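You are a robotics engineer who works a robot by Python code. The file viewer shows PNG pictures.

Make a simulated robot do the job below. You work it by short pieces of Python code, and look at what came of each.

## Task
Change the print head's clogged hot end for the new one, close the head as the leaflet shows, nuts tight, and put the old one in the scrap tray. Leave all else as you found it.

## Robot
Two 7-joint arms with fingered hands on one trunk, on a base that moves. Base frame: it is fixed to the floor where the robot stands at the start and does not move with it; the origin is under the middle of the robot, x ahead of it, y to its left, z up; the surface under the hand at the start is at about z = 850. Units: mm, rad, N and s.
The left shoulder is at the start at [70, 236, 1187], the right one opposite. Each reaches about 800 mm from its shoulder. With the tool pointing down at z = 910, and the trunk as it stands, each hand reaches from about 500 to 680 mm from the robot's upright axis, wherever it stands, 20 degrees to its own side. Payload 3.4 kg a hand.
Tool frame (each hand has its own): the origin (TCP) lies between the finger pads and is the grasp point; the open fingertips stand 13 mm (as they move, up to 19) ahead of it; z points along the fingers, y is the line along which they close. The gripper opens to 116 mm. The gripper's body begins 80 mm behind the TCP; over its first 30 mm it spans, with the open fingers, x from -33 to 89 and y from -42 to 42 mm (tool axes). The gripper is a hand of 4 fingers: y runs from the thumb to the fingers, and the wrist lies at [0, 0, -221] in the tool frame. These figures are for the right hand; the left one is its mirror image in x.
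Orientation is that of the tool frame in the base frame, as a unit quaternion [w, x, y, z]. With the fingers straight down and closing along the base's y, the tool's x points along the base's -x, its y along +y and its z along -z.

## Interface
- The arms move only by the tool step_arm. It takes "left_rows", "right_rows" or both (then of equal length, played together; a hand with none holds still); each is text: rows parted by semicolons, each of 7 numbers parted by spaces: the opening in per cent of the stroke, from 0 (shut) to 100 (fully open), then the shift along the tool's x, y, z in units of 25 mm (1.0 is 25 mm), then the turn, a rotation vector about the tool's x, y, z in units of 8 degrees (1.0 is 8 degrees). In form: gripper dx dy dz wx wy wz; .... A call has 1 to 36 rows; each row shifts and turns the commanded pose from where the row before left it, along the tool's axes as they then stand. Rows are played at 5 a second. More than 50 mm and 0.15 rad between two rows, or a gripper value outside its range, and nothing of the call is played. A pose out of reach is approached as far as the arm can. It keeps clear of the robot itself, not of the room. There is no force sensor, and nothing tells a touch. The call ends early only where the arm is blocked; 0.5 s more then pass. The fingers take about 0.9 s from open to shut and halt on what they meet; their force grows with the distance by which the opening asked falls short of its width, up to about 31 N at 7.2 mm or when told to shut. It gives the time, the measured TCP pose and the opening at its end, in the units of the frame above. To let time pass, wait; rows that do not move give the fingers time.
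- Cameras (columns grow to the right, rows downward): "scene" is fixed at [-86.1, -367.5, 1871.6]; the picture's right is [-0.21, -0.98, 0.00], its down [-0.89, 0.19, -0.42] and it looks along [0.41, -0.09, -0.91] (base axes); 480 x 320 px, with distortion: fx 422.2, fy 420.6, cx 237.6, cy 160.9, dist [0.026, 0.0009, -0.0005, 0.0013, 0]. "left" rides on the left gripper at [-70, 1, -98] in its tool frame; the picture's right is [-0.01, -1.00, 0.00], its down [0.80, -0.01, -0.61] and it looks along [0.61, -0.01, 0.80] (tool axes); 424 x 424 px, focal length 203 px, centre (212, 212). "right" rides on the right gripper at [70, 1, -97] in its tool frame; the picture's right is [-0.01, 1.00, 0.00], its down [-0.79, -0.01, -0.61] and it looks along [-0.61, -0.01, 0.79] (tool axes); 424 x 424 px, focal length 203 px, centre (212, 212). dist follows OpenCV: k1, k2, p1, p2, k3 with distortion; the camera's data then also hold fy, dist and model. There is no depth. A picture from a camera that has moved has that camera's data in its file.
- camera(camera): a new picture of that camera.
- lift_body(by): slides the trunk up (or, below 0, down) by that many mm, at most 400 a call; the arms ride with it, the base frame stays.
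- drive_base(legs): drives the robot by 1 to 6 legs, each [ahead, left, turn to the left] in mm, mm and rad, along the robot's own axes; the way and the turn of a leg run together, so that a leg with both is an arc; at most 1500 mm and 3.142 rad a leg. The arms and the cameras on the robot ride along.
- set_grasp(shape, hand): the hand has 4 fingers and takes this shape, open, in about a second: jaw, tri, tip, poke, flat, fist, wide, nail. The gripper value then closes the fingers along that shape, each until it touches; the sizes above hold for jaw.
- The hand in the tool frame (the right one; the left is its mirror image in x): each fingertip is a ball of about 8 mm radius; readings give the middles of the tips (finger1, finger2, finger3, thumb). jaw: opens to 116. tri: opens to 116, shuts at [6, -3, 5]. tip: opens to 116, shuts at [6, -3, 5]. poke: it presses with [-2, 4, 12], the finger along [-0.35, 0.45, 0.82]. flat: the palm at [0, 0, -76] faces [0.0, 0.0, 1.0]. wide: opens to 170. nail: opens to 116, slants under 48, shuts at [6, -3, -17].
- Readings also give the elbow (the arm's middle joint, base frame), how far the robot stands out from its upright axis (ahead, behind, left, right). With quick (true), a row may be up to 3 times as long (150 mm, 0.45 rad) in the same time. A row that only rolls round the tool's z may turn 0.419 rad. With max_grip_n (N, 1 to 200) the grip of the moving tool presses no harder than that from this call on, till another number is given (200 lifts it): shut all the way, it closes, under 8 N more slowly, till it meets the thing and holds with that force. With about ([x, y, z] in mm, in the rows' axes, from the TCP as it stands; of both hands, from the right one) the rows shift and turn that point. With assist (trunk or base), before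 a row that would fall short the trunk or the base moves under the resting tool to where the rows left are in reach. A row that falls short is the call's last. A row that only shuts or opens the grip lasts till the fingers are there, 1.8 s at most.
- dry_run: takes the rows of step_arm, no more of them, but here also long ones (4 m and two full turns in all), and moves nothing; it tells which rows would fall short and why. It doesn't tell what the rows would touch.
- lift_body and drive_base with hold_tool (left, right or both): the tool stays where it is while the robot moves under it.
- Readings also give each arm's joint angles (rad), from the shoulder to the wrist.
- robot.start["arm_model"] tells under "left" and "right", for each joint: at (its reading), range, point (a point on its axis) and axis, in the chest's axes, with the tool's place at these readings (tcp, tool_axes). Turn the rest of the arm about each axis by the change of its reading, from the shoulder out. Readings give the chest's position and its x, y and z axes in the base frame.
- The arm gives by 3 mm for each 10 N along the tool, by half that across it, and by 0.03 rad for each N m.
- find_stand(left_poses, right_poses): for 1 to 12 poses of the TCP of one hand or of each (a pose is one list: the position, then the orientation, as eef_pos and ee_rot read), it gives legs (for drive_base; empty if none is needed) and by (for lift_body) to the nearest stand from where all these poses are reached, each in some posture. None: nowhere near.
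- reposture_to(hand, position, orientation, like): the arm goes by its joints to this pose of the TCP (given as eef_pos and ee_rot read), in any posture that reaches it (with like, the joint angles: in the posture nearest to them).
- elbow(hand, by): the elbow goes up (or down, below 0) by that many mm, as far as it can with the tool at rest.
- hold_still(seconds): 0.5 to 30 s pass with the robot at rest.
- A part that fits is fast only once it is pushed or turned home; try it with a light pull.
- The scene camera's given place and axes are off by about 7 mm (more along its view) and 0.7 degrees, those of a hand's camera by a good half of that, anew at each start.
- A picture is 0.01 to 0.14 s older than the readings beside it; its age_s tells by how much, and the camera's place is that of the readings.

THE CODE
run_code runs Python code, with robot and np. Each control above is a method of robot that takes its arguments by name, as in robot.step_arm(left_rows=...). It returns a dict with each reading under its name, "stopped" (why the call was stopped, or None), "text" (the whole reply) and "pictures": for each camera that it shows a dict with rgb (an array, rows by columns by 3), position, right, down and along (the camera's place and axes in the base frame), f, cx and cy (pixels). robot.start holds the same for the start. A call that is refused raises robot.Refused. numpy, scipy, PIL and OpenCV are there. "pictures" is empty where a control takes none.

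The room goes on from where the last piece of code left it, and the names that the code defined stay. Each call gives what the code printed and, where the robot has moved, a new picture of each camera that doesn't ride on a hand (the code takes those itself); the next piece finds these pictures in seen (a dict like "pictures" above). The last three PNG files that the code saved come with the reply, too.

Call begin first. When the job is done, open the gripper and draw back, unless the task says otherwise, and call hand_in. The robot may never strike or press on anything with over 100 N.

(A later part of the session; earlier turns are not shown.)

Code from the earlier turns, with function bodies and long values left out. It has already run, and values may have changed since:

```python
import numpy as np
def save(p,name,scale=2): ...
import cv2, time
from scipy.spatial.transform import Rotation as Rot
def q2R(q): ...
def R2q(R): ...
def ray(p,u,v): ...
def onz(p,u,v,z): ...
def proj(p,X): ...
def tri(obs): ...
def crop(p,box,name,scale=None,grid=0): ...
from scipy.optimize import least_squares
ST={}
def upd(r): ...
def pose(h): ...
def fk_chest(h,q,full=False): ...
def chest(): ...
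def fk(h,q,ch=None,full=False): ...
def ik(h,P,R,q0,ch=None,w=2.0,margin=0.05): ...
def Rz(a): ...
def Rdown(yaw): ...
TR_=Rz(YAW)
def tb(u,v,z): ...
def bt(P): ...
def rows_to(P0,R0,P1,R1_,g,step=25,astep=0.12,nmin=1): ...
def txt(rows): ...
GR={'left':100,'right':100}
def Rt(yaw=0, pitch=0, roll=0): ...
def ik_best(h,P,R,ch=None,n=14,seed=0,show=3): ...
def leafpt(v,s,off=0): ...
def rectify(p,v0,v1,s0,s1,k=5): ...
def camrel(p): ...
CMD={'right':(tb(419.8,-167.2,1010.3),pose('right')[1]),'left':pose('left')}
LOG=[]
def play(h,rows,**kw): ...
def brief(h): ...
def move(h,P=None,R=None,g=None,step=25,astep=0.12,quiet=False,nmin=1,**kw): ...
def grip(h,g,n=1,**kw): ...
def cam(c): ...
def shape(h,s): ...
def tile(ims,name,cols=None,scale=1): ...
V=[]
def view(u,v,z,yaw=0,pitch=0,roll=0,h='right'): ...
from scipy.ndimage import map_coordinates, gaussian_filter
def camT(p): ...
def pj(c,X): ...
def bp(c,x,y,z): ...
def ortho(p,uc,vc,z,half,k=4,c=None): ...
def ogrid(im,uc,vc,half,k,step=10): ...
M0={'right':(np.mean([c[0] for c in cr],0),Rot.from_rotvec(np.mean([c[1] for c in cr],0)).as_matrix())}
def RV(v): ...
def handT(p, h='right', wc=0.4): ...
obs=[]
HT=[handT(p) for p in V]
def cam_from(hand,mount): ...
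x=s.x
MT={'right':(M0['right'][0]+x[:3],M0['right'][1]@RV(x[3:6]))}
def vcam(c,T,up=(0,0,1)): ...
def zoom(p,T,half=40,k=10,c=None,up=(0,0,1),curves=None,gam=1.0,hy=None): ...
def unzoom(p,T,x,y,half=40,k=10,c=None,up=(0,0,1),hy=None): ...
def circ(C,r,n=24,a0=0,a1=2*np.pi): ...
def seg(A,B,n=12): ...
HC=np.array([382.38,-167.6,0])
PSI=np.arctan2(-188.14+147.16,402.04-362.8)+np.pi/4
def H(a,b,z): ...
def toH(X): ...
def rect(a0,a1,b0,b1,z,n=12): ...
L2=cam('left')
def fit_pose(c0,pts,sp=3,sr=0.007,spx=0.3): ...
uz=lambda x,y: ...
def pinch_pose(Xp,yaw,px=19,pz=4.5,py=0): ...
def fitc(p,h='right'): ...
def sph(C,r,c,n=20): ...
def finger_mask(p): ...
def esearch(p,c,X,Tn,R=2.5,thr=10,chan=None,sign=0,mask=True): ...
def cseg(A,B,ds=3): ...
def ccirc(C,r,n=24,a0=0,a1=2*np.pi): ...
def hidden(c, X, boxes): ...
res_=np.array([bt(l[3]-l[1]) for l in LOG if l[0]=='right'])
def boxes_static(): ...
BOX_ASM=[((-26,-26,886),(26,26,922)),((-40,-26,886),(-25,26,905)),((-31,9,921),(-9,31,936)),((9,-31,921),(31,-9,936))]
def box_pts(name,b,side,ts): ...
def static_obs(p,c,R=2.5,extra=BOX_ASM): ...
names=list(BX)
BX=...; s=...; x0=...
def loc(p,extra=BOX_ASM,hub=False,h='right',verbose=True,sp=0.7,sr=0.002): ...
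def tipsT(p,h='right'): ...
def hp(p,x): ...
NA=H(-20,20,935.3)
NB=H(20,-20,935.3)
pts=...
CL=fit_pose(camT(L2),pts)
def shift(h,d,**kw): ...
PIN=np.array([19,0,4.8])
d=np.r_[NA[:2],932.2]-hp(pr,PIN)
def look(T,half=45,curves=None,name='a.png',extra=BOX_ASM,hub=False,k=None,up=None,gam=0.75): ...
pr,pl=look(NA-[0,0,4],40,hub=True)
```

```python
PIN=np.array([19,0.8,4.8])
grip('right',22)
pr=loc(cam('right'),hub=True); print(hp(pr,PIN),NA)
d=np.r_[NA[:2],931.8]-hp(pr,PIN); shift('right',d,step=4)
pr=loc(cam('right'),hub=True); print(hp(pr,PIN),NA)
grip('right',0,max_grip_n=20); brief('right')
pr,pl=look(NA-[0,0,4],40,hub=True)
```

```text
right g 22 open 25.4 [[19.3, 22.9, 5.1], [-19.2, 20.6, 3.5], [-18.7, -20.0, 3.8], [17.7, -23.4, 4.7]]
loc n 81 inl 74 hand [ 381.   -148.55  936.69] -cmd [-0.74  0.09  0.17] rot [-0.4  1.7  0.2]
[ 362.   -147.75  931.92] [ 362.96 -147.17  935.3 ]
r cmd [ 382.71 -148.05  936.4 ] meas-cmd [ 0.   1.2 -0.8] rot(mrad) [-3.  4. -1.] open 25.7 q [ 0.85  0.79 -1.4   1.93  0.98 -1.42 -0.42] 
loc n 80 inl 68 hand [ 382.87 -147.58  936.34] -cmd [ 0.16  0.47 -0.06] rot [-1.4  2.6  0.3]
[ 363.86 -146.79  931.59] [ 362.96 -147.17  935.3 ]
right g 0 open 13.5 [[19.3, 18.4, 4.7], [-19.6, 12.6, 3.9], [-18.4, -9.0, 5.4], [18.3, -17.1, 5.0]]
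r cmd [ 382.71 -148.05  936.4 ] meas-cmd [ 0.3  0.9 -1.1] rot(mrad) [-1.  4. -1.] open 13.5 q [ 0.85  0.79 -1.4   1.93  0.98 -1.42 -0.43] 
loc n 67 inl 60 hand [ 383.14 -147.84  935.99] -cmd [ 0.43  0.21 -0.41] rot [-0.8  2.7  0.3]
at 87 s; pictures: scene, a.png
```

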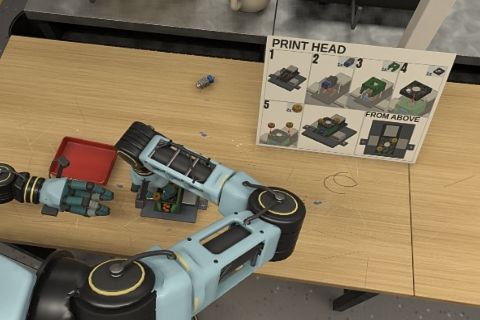

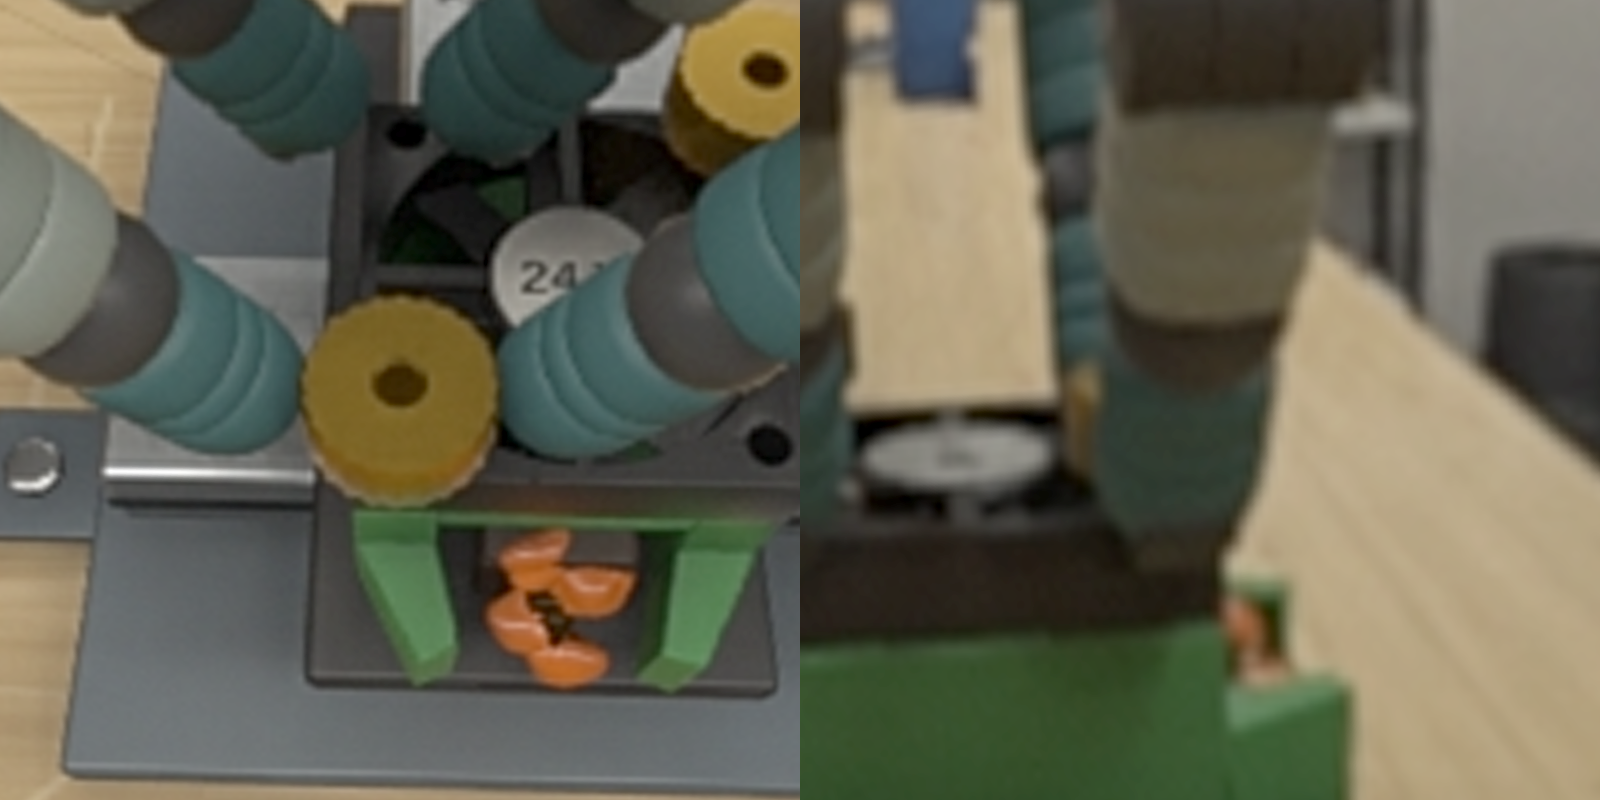

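```python
def turn(h,ang,about=None,dz=0,astep=0.1,g=None,quiet=False):
    # ang>0: counter-clockwise seen from above; dz>0 rises
    about=PIN if about is None else about; n=max(1,int(np.ceil(abs(ang)/astep))); g=GR[h] if g is None else g
    r=play(h,[np.r_[g,0,0,-dz/n/25,0,0,-ang/n/np.radians(8)]]*n,about=[float(a) for a in about])
    if not quiet: brief(h)
    return r
def toolcam(h='right'): return MT[h]
def tortho(p,xc,yc,z,half=15,k=12,h='right'):
    # top view in the tool frame (image up = -x tool, right = -y tool)
    n=int(2*half*k); g=(np.arange(n)-(n-1)/2)/k
    X,Y=np.meshgrid(xc+g,yc-g,indexing='ij'); m=pj(MT[h],np.stack([X,Y,np.full_like(X,z)],-1)).astype(np.float32)
    return cv2.remap(p['rgb'],m[...,0],m[...,1],cv2.INTER_CUBIC)
shift('right',[-0.7,0,0.2])
seq=[cam('right')]
for a in (0.13,0.13,0.13,0.26,0.39):
    turn('right',a,astep=0.065); seq.append(cam('right')); print(ST['right_fingertips'])
tile([tortho(p,19,1,1,16,14) for p in seq],'a.png',3)
pr,pl=look(NA-[0,0,4],40,hub=True,name='b.png'); print(hp(pr,PIN),NA)
```

```text
r cmd [ 382.01 -148.05  936.6 ] meas-cmd [ 0.7 -0.2 -1. ] rot(mrad) [-0.  2. -1.] open 11.4 q [ 0.85  0.79 -1.4   1.93  0.98 -1.42 -0.42] 
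r cmd [ 381.95 -145.58  936.6 ] meas-cmd [ 0.7 -0.3 -1.1] rot(mrad) [ 0. -2. -7.] open 11.4 q [ 0.87  0.79 -1.42  1.93  0.98 -1.42 -0.53] 
[[18.8, 14.7, 4.2], [-19.4, 6.0, 3.5], [-18.9, -2.8, 3.2], [17.9, -14.6, 2.9]]
r cmd [ 381.58 -143.14  936.6 ] meas-cmd [ 1.  -0.1 -1.7] rot(mrad) [-0. -0. -3.] open 11.3 q [ 0.88  0.78 -1.43  1.93  0.99 -1.41 -0.66] 
[[18.8, 14.7, 4.2], [-19.4, 6.0, 3.5], [-18.9, -2.8, 3.2], [17.9, -14.6, 2.9]]
r cmd [ 380.89 -140.76  936.6 ] meas-cmd [ 2.3  1.4 -0.7] rot(mrad) [-2. -1. -1.] open 11.3 q [ 0.9   0.77 -1.45  1.93  0.99 -1.41 -0.78] 
[[18.8, 14.7, 4.2], [-19.4, 6.0, 3.5], [-18.9, -2.8, 3.2], [17.9, -14.6, 2.9]]
r cmd [ 378.62 -136.39  936.6 ] meas-cmd [1.2 1.1 0. ] rot(mrad) [-1.  6. -2.] open 11.3 q [ 0.95  0.76 -1.51  1.93  1.02 -1.39 -1.01] 
[[18.8, 14.7, 4.2], [-19.4, 6.0, 3.5], [-18.9, -2.8, 3.2], [17.9, -14.6, 2.9]]
r cmd [ 373.32 -131.27  936.6 ] meas-cmd [1.  2.8 0.8] rot(mrad) [-1.  4. -1.] open 11.4 q [ 0.99  0.76 -1.56  1.94  1.03 -1.37 -1.36] 
[[18.8, 14.7, 4.2], [-19.4, 6.0, 3.5], [-18.9, -2.8, 3.2], [19.0, -14.0, 2.8]]
loc n 136 inl 109 hand [ 374.37 -129.68  936.22] -cmd [ 1.06  1.59 -0.38] rot [ 1.4  4.4 -0.8]
[ 364.03 -145.64  931.44] [ 362.96 -147.17  935.3 ]
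at 94 s; pictures: scene, a.png, b.png
```

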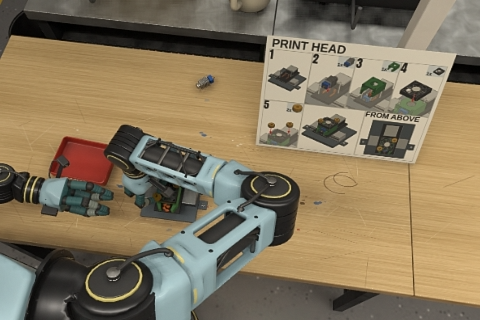

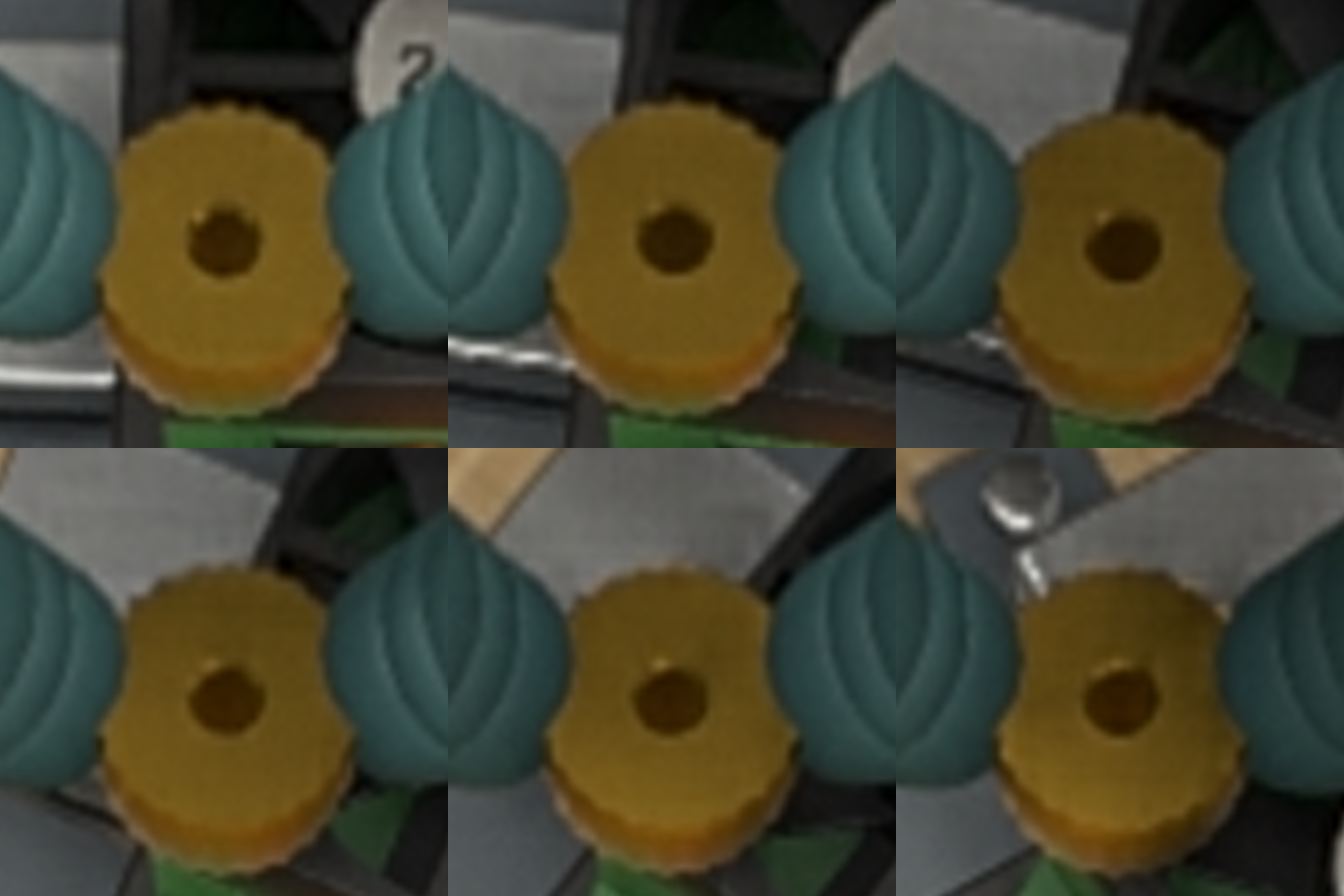

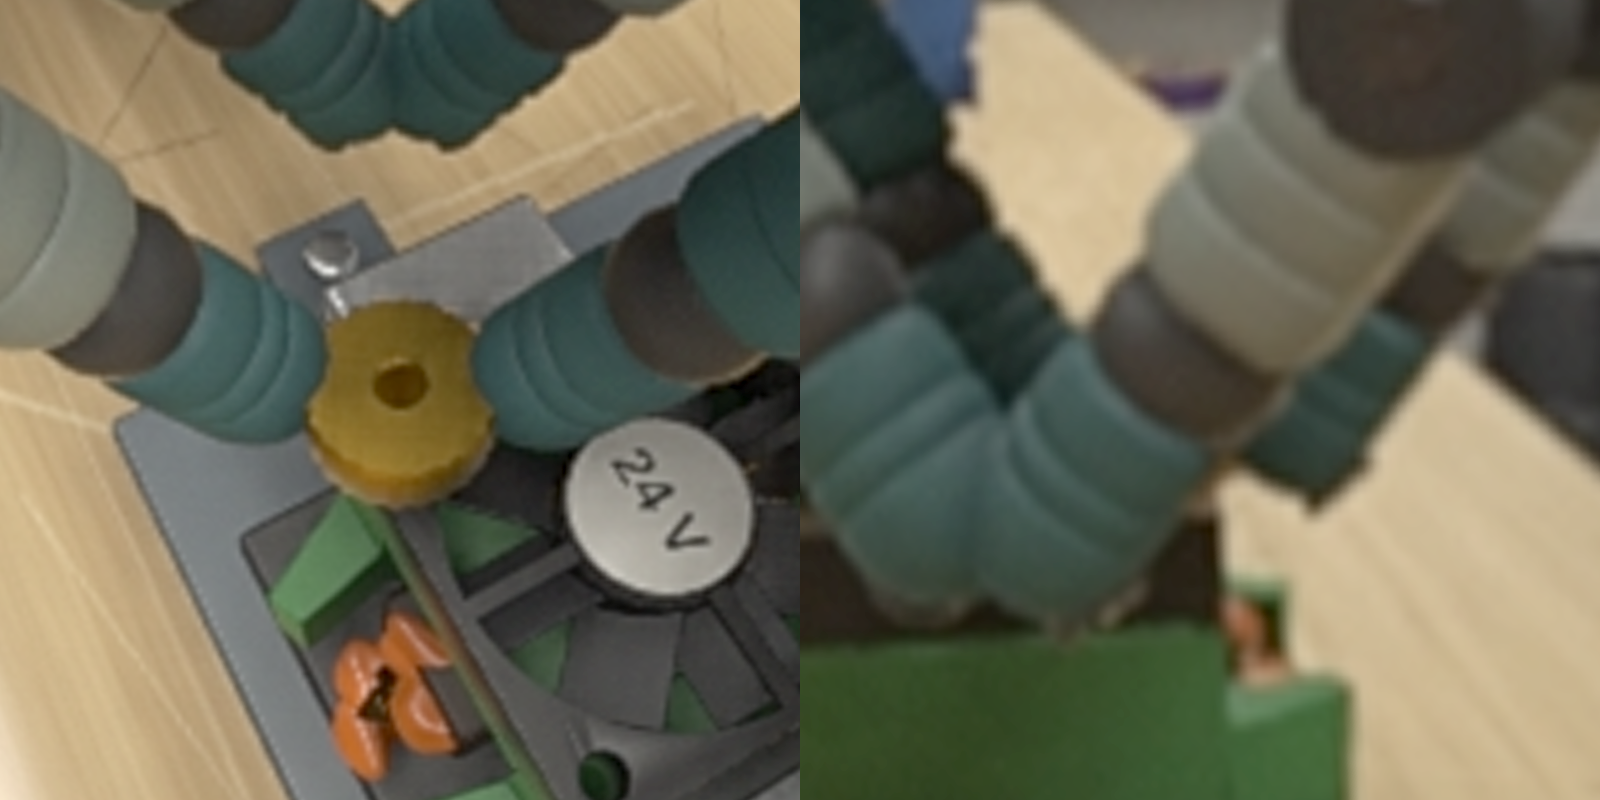

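```python
def nut_in_hand(p,x0=19,y0=1,z=1.0,h='right',far=False):
    # centre of the dark bore in the tool frame, assuming the top face at tool height z
    k=10;half=6; im=tortho(p,x0,y0,z,half,k,h).astype(float); g=im[...,0]+im[...,1]
    yy,xx=np.mgrid[-24:25,-24:25]/k; rr=np.hypot(xx,yy)
    ker=np.where(rr<1.9,-1.,0); yy,xx=np.mgrid[-34:35,-34:35]/k; rr=np.hypot(xx,yy); ker=np.where(rr<2.2,-1/(rr<2.2).sum(),np.where((rr>2.6)&(rr<3.4),1/((rr>2.6)&(rr<3.4)).sum(),0))
    s=cv2.filter2D(np.minimum(g,np.median(g)*1.1),-1,ker)[20:-20,20:-20]; i,j=np.unravel_index(s.argmax(),s.shape); n=2*half*k
    return np.array([x0+(i+20-(n-1)/2)/k,y0-(j+20-(n-1)/2)/k,z])
def polar(p,C,h='right'):
    t=np.radians(np.arange(-180,180,0.25)); r=np.arange(8,12,0.05)
    X=np.stack([C[0]-r[:,None]*np.cos(t),C[1]-r[:,None]*np.sin(t),np.full((len(r),len(t)),C[2])],-1); m=pj(MT[h],X).astype(np.float32)
    return cv2.remap(p['rgb'],m[...,0],m[...,1],cv2.INTER_CUBIC)
cs=[nut_in_hand(p) for p in seq]; print(cs)
tile([(255*np.clip(polar(p,c)/160.,0,1)).astype(np.uint8) for p,c in zip(seq,cs)],'a.png',1)
```

```text
[array([20.45,  0.95,  1.  ]), array([20.25,  0.75,  1.  ]), array([20.85,  0.65,  1.  ]), array([21.15,  0.75,  1.  ]), array([21.15,  1.05,  1.  ]), array([21.15,  0.75,  1.  ])]
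at 94 s; pictures: a.png
```

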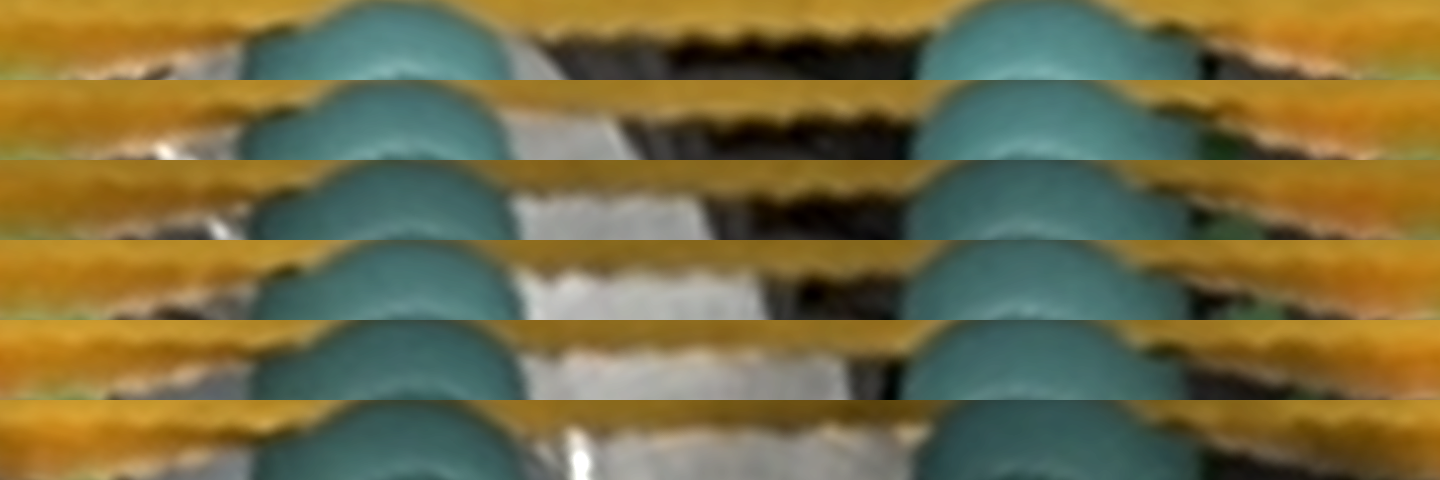

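```python
def knurl(p,C,h='right',arcs=((-40,40),),N=24,plot=False):
    P=polar(p,C,h).astype(float); y=P[...,0]-P[...,2]; t=np.radians(np.arange(-180,180,0.25)); out=[]
    for a0,a1 in arcs:
        sel=(t>np.radians(a0))&(t<np.radians(a1)); s=np.clip(y[20:60,sel]/np.median(y[5:15,sel],axis=0),0,1).sum(0)*0.05
        tt=t[sel]; A=np.c_[np.ones_like(tt),tt,tt**2,tt**3,np.cos(N*tt),np.sin(N*tt)]; co=np.linalg.lstsq(A,s,rcond=None)[0]
        out.append((round(np.degrees(np.arctan2(co[5],co[4]))/N,1),round(np.hypot(co[4],co[5]),3)))
    return out
for N in (20,22,24,26,28,30,32):
    print(N,[knurl(p,c,N=N)[0] for p,c in zip(seq,cs)])
tile([(255*np.clip(tortho(p,*c,13,20)/150.,0,1)).astype(np.uint8) for p,c in zip(seq,cs)],'a.png',3)
```

```text
20 [(np.float64(-8.0), np.float64(0.002)), (np.float64(-2.6), np.float64(0.031)), (np.float64(-2.9), np.float64(0.023)), (np.float64(-6.5), np.float64(0.017)), (np.float64(4.1), np.float64(0.021)), (np.float64(-6.9), np.float64(0.014))]
22 [(np.float64(0.6), np.float64(0.023)), (np.float64(-1.5), np.float64(0.022)), (np.float64(0.2), np.float64(0.018)), (np.float64(-1.3), np.float64(0.022)), (np.float64(2.9), np.float64(0.039)), (np.float64(-1.0), np.float64(0.023))]
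24 [(np.float64(0.9), np.float64(0.046)), (np.float64(1.3), np.float64(0.024)), (np.float64(1.3), np.float64(0.023)), (np.float64(0.2), np.float64(0.041)), (np.float64(2.4), np.float64(0.036)), (np.float64(1.3), np.float64(0.052))]
26 [(np.float64(0.9), np.float64(0.055)), (np.float64(1.6), np.float64(0.037)), (np.float64(1.1), np.float64(0.023)), (np.float64(1.0), np.float64(0.037)), (np.float64(1.9), np.float64(0.021)), (np.float64(1.8), np.float64(0.063))]
28 [(np.float64(1.0), np.float64(0.039)), (np.float64(1.3), np.float64(0.034)), (np.float64(0.8), np.float64(0.016)), (np.float64(2.8), np.float64(0.018)), (np.float64(1.3), np.float64(0.007)), (np.float64(2.0), np.float64(0.032))]
30 [(np.float64(0.8), np.float64(0.015)), (np.float64(0.9), np.float64(0.017)), (np.float64(0.5), np.float64(0.005)), (np.float64(5.0), np.float64(0.014)), (np.float64(5.6), np.float64(0.002)), (np.float64(-3.8), np.float64(0.007))]
32 [(np.float64(-2.1), np.float64(0.002)), (np.float64(3.6), np.float64(0.006)), (np.float64(-5.2), np.float64(0.006)), (np.float64(-4.9), np.float64(0.008)), (np.float64(4.7), np.float64(0.006)), (np.float64(-3.6), np.float64(0.015))]
at 94 s; pictures: a.png
```

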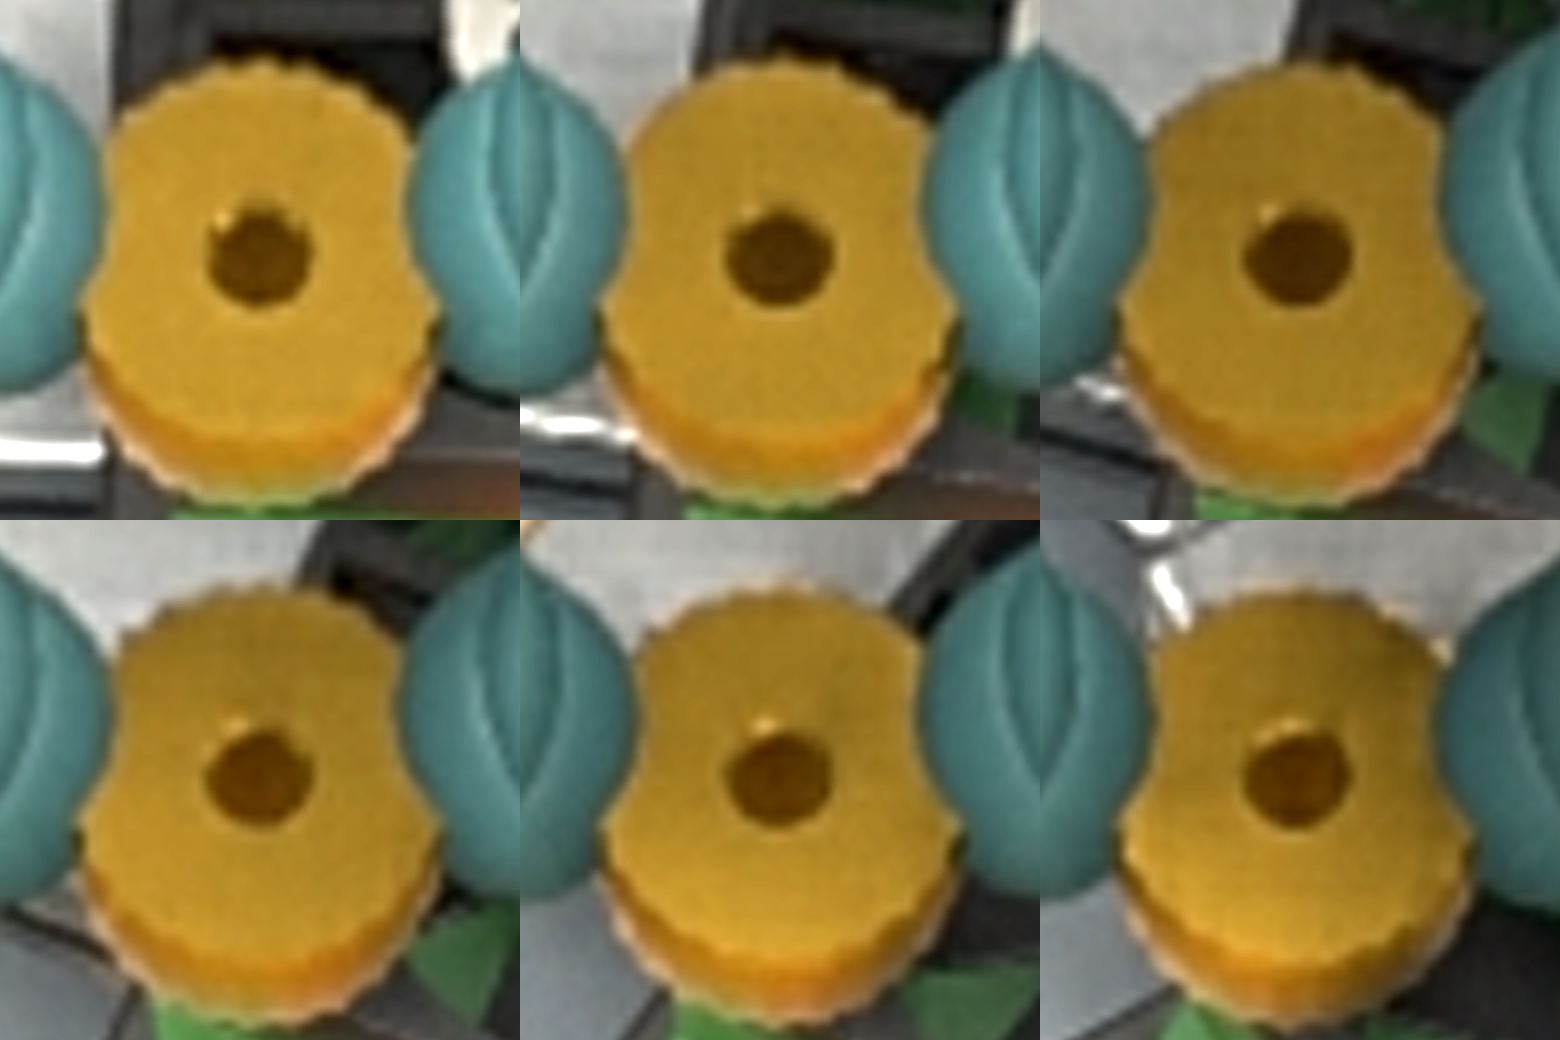

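```python
def yaw_of(h='right'):
    x=bt(CMD[h][1][:,0]); return np.arctan2(-x[1],-x[0])
def align(X,pin=None,tol=0.35,n=3,h='right',**kw):
    pin=PIN if pin is None else pin
    for i in range(n):
        p=loc(cam(h),verbose=False,**kw); d=np.array(X)-hp(p,pin)
        if np.abs(d).max()<tol or i==n-1: break
        shift(h,d*(1 if i==0 else 0.7),step=5,quiet=True)
    print('align err',-d,'cmd pin',bt(CMD[h][0]+CMD[h][1]@pin)); return p
grip('right',23)
p=align(np.r_[NA[:2],932],hub=True); print(nut_in_hand(p))
grip('right',0,2,max_grip_n=10); print(nut_in_hand(cam('right')))
turn('right',2.4-yaw_of(),dz=0.3); p=loc(cam('right'),hub=True); print(nut_in_hand(p),hp(p,PIN),ST['right_fingertips'])
grip('right',23)
turn('right',0.3-yaw_of(),astep=0.14)
p=loc(cam('right'),hub=True); print(nut_in_hand(p),hp(p,PIN))
shift('right',[0,0,25])
pl=cam('left'); pl['fit']=CL
tile([zoom(q,NA-[0,0,6],22,16,gam=0.7,curves=[circ(NA,10)]) for q in (L2,pl)],'a.png')
```

```text
right g 23 open 26.6 [[19.1, 20.3, 3.7], [-18.8, 21.1, 3.3], [-18.8, -21.3, 5.6], [18.9, -20.9, 4.4]]
align err [-0.03  0.12 -0.12] cmd pin [ 362.54 -147.11  931.5 ]
[19.75  0.55  1.  ]
right g 0 open 10.5 [[18.9, 19.2, 4.4], [-18.9, 9.4, 5.0], [-19.6, -5.8, 4.4], [18.7, -16.9, 5.3]]
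[19.75  0.65  1.  ]
r cmd [ 349.07 -133.69  936.6 ] meas-cmd [-0.5  0.4  0.1] rot(mrad) [ 1.  6. -1.] open 10.6 q [ 1.14  0.79 -1.77  2.03  1.06 -1.28 -2.61] 
loc n 113 inl 104 hand [ 349.57 -133.22  937.45] -cmd [0.5  0.47 0.86] rot [0.1 5.4 0.2]
[18.95 -2.95  1.  ] [ 363.02 -146.64  932.58] [[18.5, 17.3, 4.3], [-19.5, 7.4, 4.5], [-18.6, -4.2, 5.0], [20.1, -16.0, 4.0]]
right g 23 open 28.2 [[19.4, 23.1, 5.1], [-19.0, 21.1, 3.4], [-19.2, -20.2, 4.9], [19.1, -21.9, 3.8]]
r cmd [ 380.93 -142.26  936.6 ] meas-cmd [1.  0.  0.7] rot(mrad) [-4.  5. -1.] open 27.6 q [ 0.9   0.78 -1.45  1.93  1.   -1.41 -0.69] 
loc n 101 inl 79 hand [ 380.65 -142.62  937.14] -cmd [-0.28 -0.36  0.55] rot [-4.   5.1  1.6]
[19.05  0.95  1.  ] [ 362.25 -147.52  932.46]
r cmd [ 380.93 -142.26  961.6 ] meas-cmd [ 0.4 -0.7 -1.2] rot(mrad) [-4.  5.  3.] open 27.6 q [ 0.93  0.8  -1.43  1.98  1.04 -1.46 -0.68]
at 106 s; pictures: scene, a.png
```

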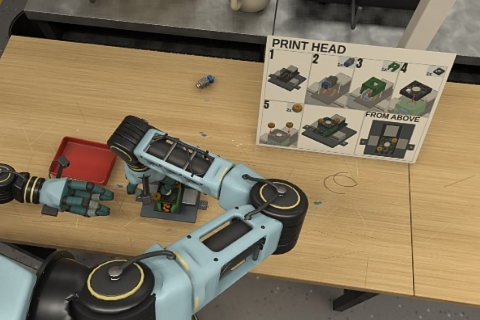

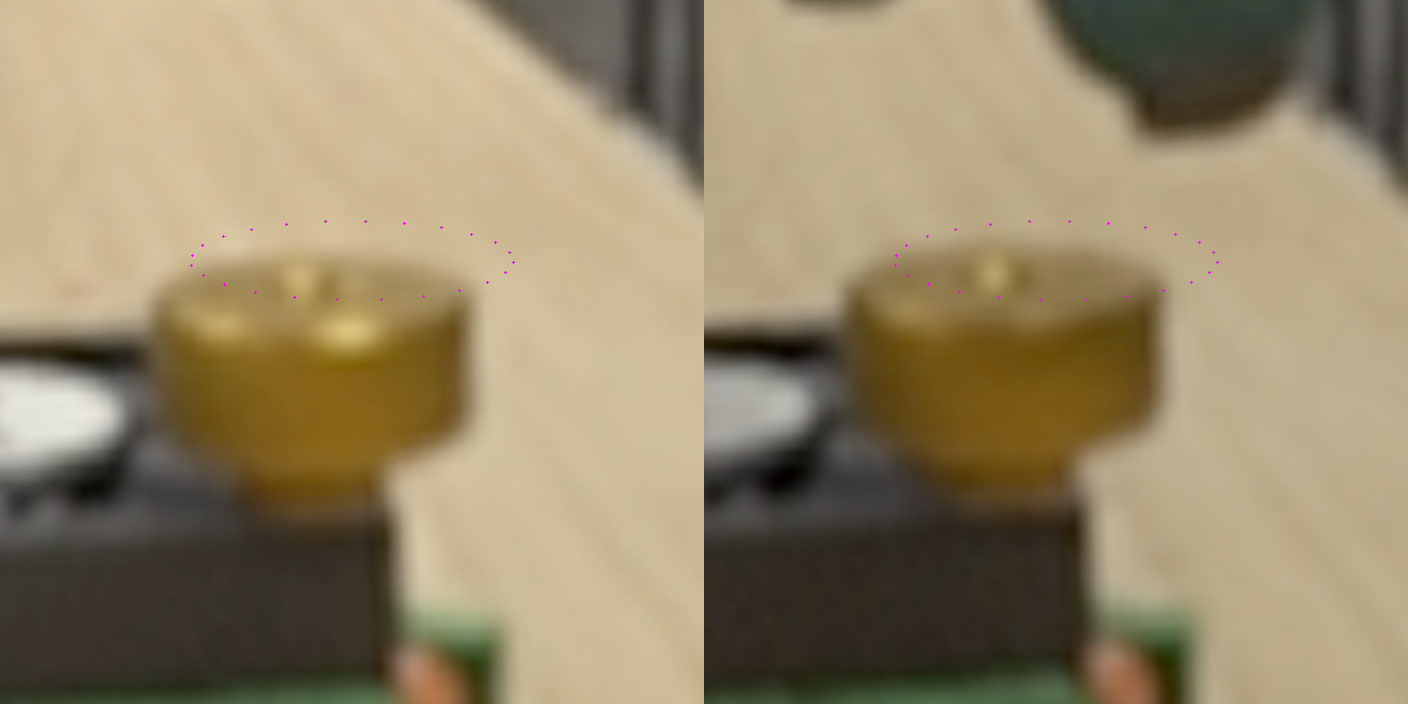

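```python
L2.pop('fit',None); craw=camT(L2)
uz=lambda x,y: unzoom(L2,[382.38,-167.6,900],x,y,75,8,hy=55,c=craw)
pts=[(NB,uz(463,110)),(NA,uz(820,183)),(H(0,0,922.7),uz(626,246)),(H(20,20,922.6),uz(452,300)),(H(25,25,922.6),uz(410,320)),(H(-25,25,922.6),uz(861,315))]
CL=fit_pose(craw,pts); L2['fit']=CL
def gray(im): return cv2.cvtColor(im,cv2.COLOR_RGB2GRAY).astype(np.float32)
def match(a,b,m):
    # shift of the middle of a (margin m) in b, sub-pixel (dx,dy)
    s=cv2.matchTemplate(b.astype(np.float32),a[m:-m,m:-m].astype(np.float32),cv2.TM_CCOEFF_NORMED); i,j=np.unravel_index(s.argmax(),s.shape); dy=dx=0
    if 0<i<s.shape[0]-1: dy=0.5*(s[i-1,j]-s[i+1,j])/(s[i-1,j]-2*s[i,j]+s[i+1,j])
    if 0<j<s.shape[1]-1: dx=0.5*(s[i,j-1]-s[i,j+1])/(s[i,j-1]-2*s[i,j]+s[i,j+1])
    return np.array([j+dx-m,i+dy-m]),s.max()
def lefty(ref=None):
    # left picture, registered to the reference on the side block and carriage
    p=cam('left'); ref=ref or L2; T=H(5,50,878)
    a=zoom(ref,T,28,5,c=ref['fit'],hy=18);b=zoom(p,T,28,5,c=ref['fit'],hy=18); d,sc=match(a,b,25)
    _,r,dn,_,_=vcam(ref['fit'],T); p['fit']=(ref['fit'][0]-(d[0]*r+d[1]*dn)/5,ref['fit'][1]); p['reg']=(d/5,sc); return p
def lift_test(pin,dz=3,**kw):
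    p0=loc(cam('right'),verbose=False,**kw); shift('right',[0,0,dz],step=1.5,quiet=True); play('right',[np.r_[GR['right'],np.zeros(6)]]*2)
    p1=loc(cam('right'),verbose=False,**kw)
    d,sc=match(gray(tortho(p0,pin[0],pin[1],1,7,10)),gray(tortho(p1,pin[0],pin[1],1,7,10)),25)
    slope=(MT['right'][0][0]-pin[0])/(1-MT['right'][0][2]); slip=d[1]/10/slope
    rise=hp(p1,pin)[2]-hp(p0,pin)[2]
    print('  lift: hand rose %.1f, nut slid %.1f, nut rose %.1f (match %.2f)'%(rise,slip,rise-slip,sc)); return rise-slip,p0,p1
def stroke(X,y0,y1,pin,f=10,**kw):
    if abs(yaw_of()-y0)>0.01: turn('right',(y0-yaw_of()+np.pi)%(2*np.pi)-np.pi if abs(y0-yaw_of())<0.2 else y0-yaw_of(),about=pin,astep=0.14,quiet=True)
    align(X,pin,n=2,**kw); grip('right',0,2,max_grip_n=f)
    turn('right',y1-y0,about=pin,dz=0.4*np.sign(y1-y0),quiet=True)
shift('right',[0,0,-24.6],step=8)
turn('right',-0.3)
zA=932.3
stroke(np.r_[NA[:2],zA],0.0,2.45,PIN,hub=True)
rise,p0,p1=lift_test(PIN,hub=True); pl=lefty(); print(pl['reg'])
tile([tortho(p0,19,1,1,16,14),tortho(p1,19,1,1,16,14),zoom(pl,NA-[0,0,6],22,10,gam=0.7,curves=[circ(NA,10)])],'a.png')
```

```text
fit [4.34 1.28 0.23] [ 7.6  -3.15 -4.96] res [-0.1  0.2 -0.4 -0.4 -0.2  0.1 -0.2  0.4  0.5 -0.7  0.5  0.4]
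r cmd [ 380.93 -142.26  937.  ] meas-cmd [ 0.6  0.1 -0.6] rot(mrad) [-2.  8.  3.] open 27.7 q [ 0.9   0.77 -1.45  1.92  1.   -1.42 -0.7 ] 
r cmd [ 381.54 -147.91  937.  ] meas-cmd [ 0.1  1.6 -0.6] rot(mrad) [-2.  2. -1.] open 27.8 q [ 0.86  0.79 -1.4   1.93  0.98 -1.43 -0.42] 
align err [-0.21  0.52 -0.3 ] cmd pin [ 362.7  -147.76  932.43]
right g 0 open 12.7 [[19.0, 17.9, 4.1], [-18.7, 6.3, 5.4], [-19.7, -6.4, 4.7], [18.3, -18.1, 3.7]]
  lift: hand rose 1.3, nut slid 0.7, nut rose 0.6 (match 0.96)
(array([ 0.15, -0.32]), np.float32(0.889509))
at 117 s; pictures: scene, a.png
```

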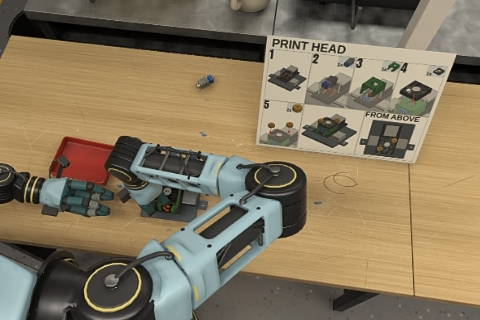

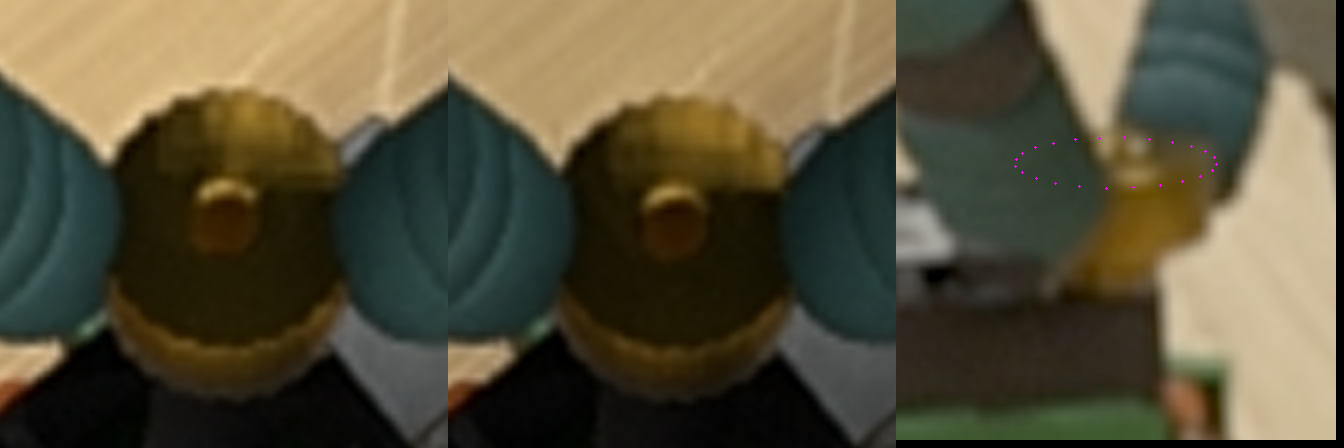

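```python
totA=2.4+2.45
def nutz(p,C):
    # height of a nut's top from the side camera: top silhouette against the bench
    im=zoom(p,np.r_[C[:2],935],12,10).astype(float); y=(im[...,0]-im[...,2])/(im.sum(2)+1); prof=y[:,80:160].mean(1); g=np.gradient(gaussian_filter(prof,2)); i=g[:130].argmax()
    return 935-(i-119.5)/10/0.97-10*0.25
print('ref',nutz(L2,NA))
shots=[]
for k in range(4):
    shift('right',[0,0,-3],step=1.5,quiet=True); grip('right',23)
    turn('right',0.0-yaw_of(),astep=0.14,quiet=True)
    zA+=0.45
    stroke(np.r_[NA[:2],zA],0.0,2.45,PIN,hub=True); totA+=2.45
    rise,p0,p1=lift_test(PIN,hub=True); pl=lefty()
    shots+=[tortho(p1,19,1,1,16,12),zoom(pl,NA-[0,0,6],19.2,10,gam=0.7,curves=[circ(NA,10)])]
    print('total',totA)
    if rise>1.8: break
tile(shots,'a.png',4)
```

```text
ref 935.4381443298969
right g 23 open 26.3 [[18.8, 21.6, 5.2], [-18.7, 20.6, 3.5], [-19.4, -21.0, 4.5], [19.2, -21.6, 4.9]]
align err [-0.3  -0.02  0.29] cmd pin [ 362.15 -148.55  933.14]
right g 0 open 11.5 [[18.8, 18.9, 5.1], [-19.2, 6.2, 5.1], [-18.7, -7.4, 4.0], [20.0, -16.5, 4.6]]
  lift: hand rose 1.3, nut slid 1.3, nut rose 0.0 (match 0.98)
total 7.3
right g 23 open 29.0 [[18.8, 22.2, 3.5], [-18.9, 20.0, 4.2], [-19.6, -19.5, 3.8], [19.2, -21.7, 3.7]]
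align err [0.38 0.6  0.19] cmd pin [ 363.38 -147.09  933.31]
right g 0 open 11.4 [[19.3, 17.1, 4.3], [-19.0, 7.5, 4.9], [-18.4, -6.4, 5.0], [18.4, -16.9, 3.8]]
  lift: hand rose 1.2, nut slid 0.1, nut rose 1.1 (match 0.96)
total 9.75
right g 23 open 25.8 [[19.1, 20.6, 5.4], [-18.7, 20.2, 4.5], [-19.1, -20.9, 4.9], [18.8, -22.0, 5.5]]
align err [-0.57  0.4  -0.3 ] cmd pin [ 362.69 -147.44  935.3 ]
right g 0 open 9.8 [[19.1, 17.8, 5.6], [-19.7, 6.4, 4.7], [-18.9, -8.9, 5.2], [18.4, -15.8, 3.9]]
  lift: hand rose 1.9, nut slid 2.3, nut rose -0.4 (match 0.96)
total 12.2
right g 23 open 26.3 [[19.5, 22.5, 4.9], [-19.1, 21.2, 4.9], [-19.2, -21.0, 4.8], [19.4, -20.1, 4.8]]
align err [-0.03  0.05  0.27] cmd pin [ 362.62 -147.53  936.06]
right g 0 open 10.6 [[18.5, 18.2, 4.7], [-19.8, 7.6, 5.8], [-19.4, -7.3, 5.3], [17.7, -16.5, 3.4]]
  lift: hand rose 1.8, nut slid 2.6, nut rose -0.8 (match 0.95)
total 14.649999999999999
at 177 s; pictures: scene, a.png
```

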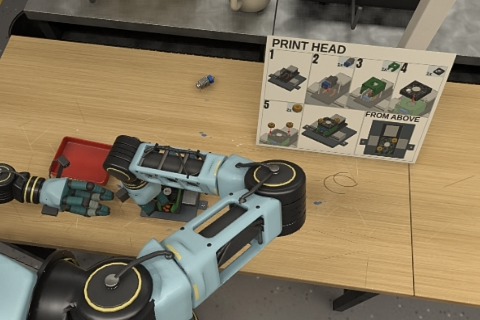

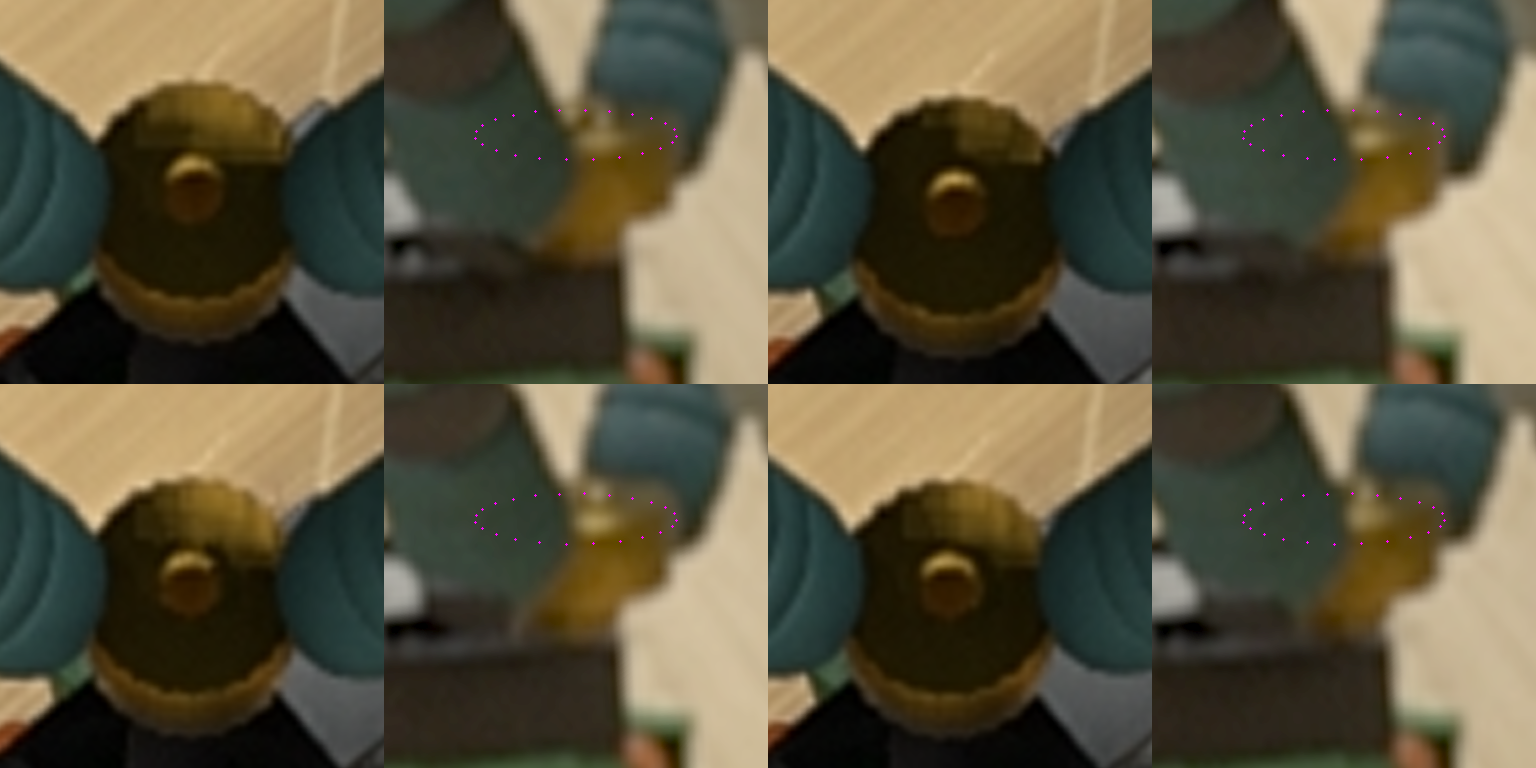

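```python
shift('right',[0,0,-3],step=1.5); grip('right',23); brief('right')
turn('right',1.0-yaw_of(),astep=0.14); p=loc(cam('right'),hub=True)
shift('right',[0,0,25]); p=loc(cam('right'),hub=True)
pl=lefty(); print(pl['reg'],nutz(pl,NA),nutz(pl,NB),nutz(L2,NB))
tile([zoom(q,NA-[0,0,6],22,16,gam=0.7,curves=[circ(NA,10)]) for q in (L2,pl)],'a.png')
print(ST['chest position'],ST['trunk travel left (down, up)'])
```

```text
r cmd [ 348.49 -134.8   941.26] meas-cmd [ 1.7  0.7 -1.8] rot(mrad) [ -1.   6. -13.] open 10.1 q [ 1.15  0.79 -1.77  2.04  1.07 -1.28 -2.65] 
right g 23 open 29.0 [[19.2, 25.1, 3.8], [-19.0, 19.7, 4.4], [-18.9, -19.1, 5.0], [17.8, -21.3, 4.1]]
r cmd [ 348.49 -134.8   941.26] meas-cmd [ 1.9  1.4 -2.1] rot(mrad) [ -4.   3. -13.] open 29.0 q [ 1.15  0.79 -1.77  2.04  1.06 -1.28 -2.65] 
r cmd [ 373.56 -131.98  941.26] meas-cmd [ 0.  -0.4 -2.4] rot(mrad) [ -2.   6. -16.] open 28.1 q [ 0.97  0.76 -1.54  1.95  1.03 -1.39 -1.32] 
loc n 134 inl 116 hand [ 373.9  -132.69  938.79] -cmd [ 0.35 -0.71 -2.48] rot [ -2.1   4.7 -14.8]
r cmd [ 373.56 -131.98  966.26] meas-cmd [ 0.5 -0.1 -1.7] rot(mrad) [ -1.   7. -13.] open 28.1 q [ 1.    0.78 -1.51  2.    1.07 -1.44 -1.31] 
loc n 156 inl 146 hand [ 374.01 -132.11  963.7 ] -cmd [ 0.46 -0.14 -2.56] rot [ -1.4   3.8 -12.7]
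(array([-0.42, -0.77]), np.float32(0.9738456)) 931.7268041237113 933.6855670103092 934.6134020618557
[3.7, -1.0, 1353.2] [-861.0, 79.0]
at 182 s; pictures: scene, a.png
```

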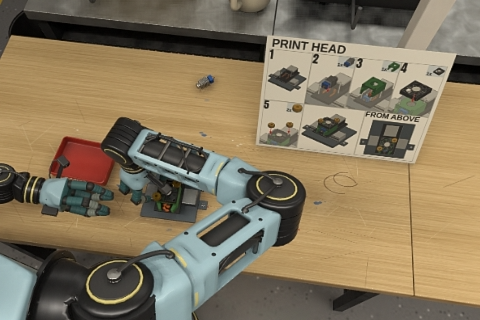

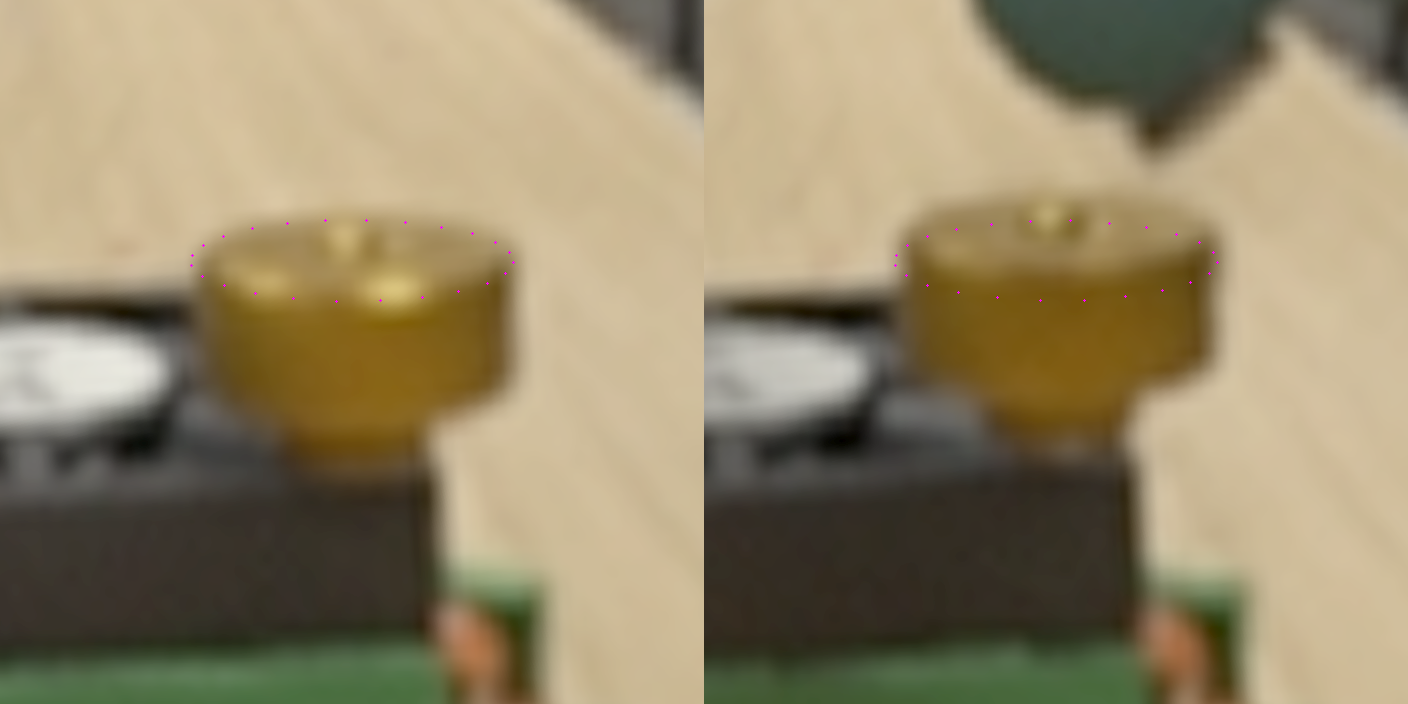

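```python
def sync(p,h='right',w=1.0):
    P,R=p['hand']; Pc,Rc=CMD[h]; P=tb(*P);R=TR_@R
    CMD[h]=(Pc+w*(P-Pc),RV(w*Rot.from_matrix(R@Rc.T).as_rotvec())@Rc)
def goto(X,R,pin,tol=0.4,n=3,h='right',step=6,verbose=True,**kw):
    X=np.array(X,float)
    for i in range(n):
        p=loc(cam(h),verbose=False,**kw); d=X-hp(p,pin); a=Rot.from_matrix(TR_@p['hand'][1]@R.T).as_rotvec()
        if (np.abs(d).max()<tol and np.abs(a).max()<0.005) or i==n-1: break
        sync(p,h,1.0 if i==0 else 0.7); move(h,tb(*X)-R@pin,R,step=step,quiet=True)
    if verbose: print('goto err',-d,(a*1000).round())
    return p
PITCH=0.7
def stroke(X,y0,y1,pin,f=10,**kw):
    if abs(yaw_of2(y0)-y0)>0.03: turn('right',y0-yaw_of2(y0),about=pin,astep=0.14,quiet=True)
    goto(X,Rt(y0),pin,n=2,**kw); play('right',[np.zeros(7)]*2,max_grip_n=f)
    turn('right',y1-y0,about=pin,dz=PITCH*(y1-y0)/2/np.pi,quiet=True)
def yaw_of2(_=None):
    # unwrapped yaw, with the help of joint 7
    y=yaw_of(); est=-(ST['right_joint angles'][6]+0.42)*1.07
    return y+2*np.pi*np.round((est-y)/2/np.pi)
def opn(g=23): play('right',[np.r_[g,np.zeros(6)]])
sync(p); 
shift('right',[0,0,-25],step=8)
t0=time.time(); shots=[]
for k in range(4):
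    zA=931.8+totA/2/np.pi*PITCH
    stroke(np.r_[NA[:2],zA],0.0,2.45,PIN,hub=True); totA+=2.45
    rise,p0,p1=lift_test(PIN,hub=True); pl=lefty()
    shots+=[tortho(p1,19,1,1,16,12),zoom(pl,NA-[0,0,6],19.2,10,gam=0.7,curves=[circ(NA,10)])]
    print('total turns',totA/2/np.pi,time.time()-t0)
    if rise>1.7: break
    shift('right',[0,0,-2],step=1.5,quiet=True); opn()
tile(shots,'a.png',4)
```

```text
r cmd [ 374.01 -132.11  938.7 ] meas-cmd [ 0.4 -0.  -0.7] rot(mrad) [-0.  5. -1.] open 28.1 q [ 0.99  0.76 -1.55  1.95  1.03 -1.38 -1.32] 
goto err [-0.63 -0.1  -0.16] [-1. -1. -1.]
  lift: hand rose 1.5, nut slid 1.5, nut rose -0.0 (match 0.95)
total turns 2.72154952687141 23.72437834739685
goto err [ 0.32  0.31 -0.01] [-1. -2.  2.]
  lift: hand rose 1.6, nut slid 1.6, nut rose 0.0 (match 0.92)
total turns 3.1114791374465534 45.82162117958069
goto err [ 0.44 -1.12  0.47] [-5.  2. -4.]
  lift: hand rose 1.6, nut slid 1.2, nut rose 0.4 (match 0.91)
total turns 3.501408748021697 67.72120332717896
goto err [-0.21 -0.34 -0.2 ] [-5. -2. -2.]
  lift: hand rose 2.3, nut slid 0.6, nut rose 1.7 (match 0.87)
total turns 3.8913383585968404 86.96911382675171
at 242 s; pictures: scene, a.png
```

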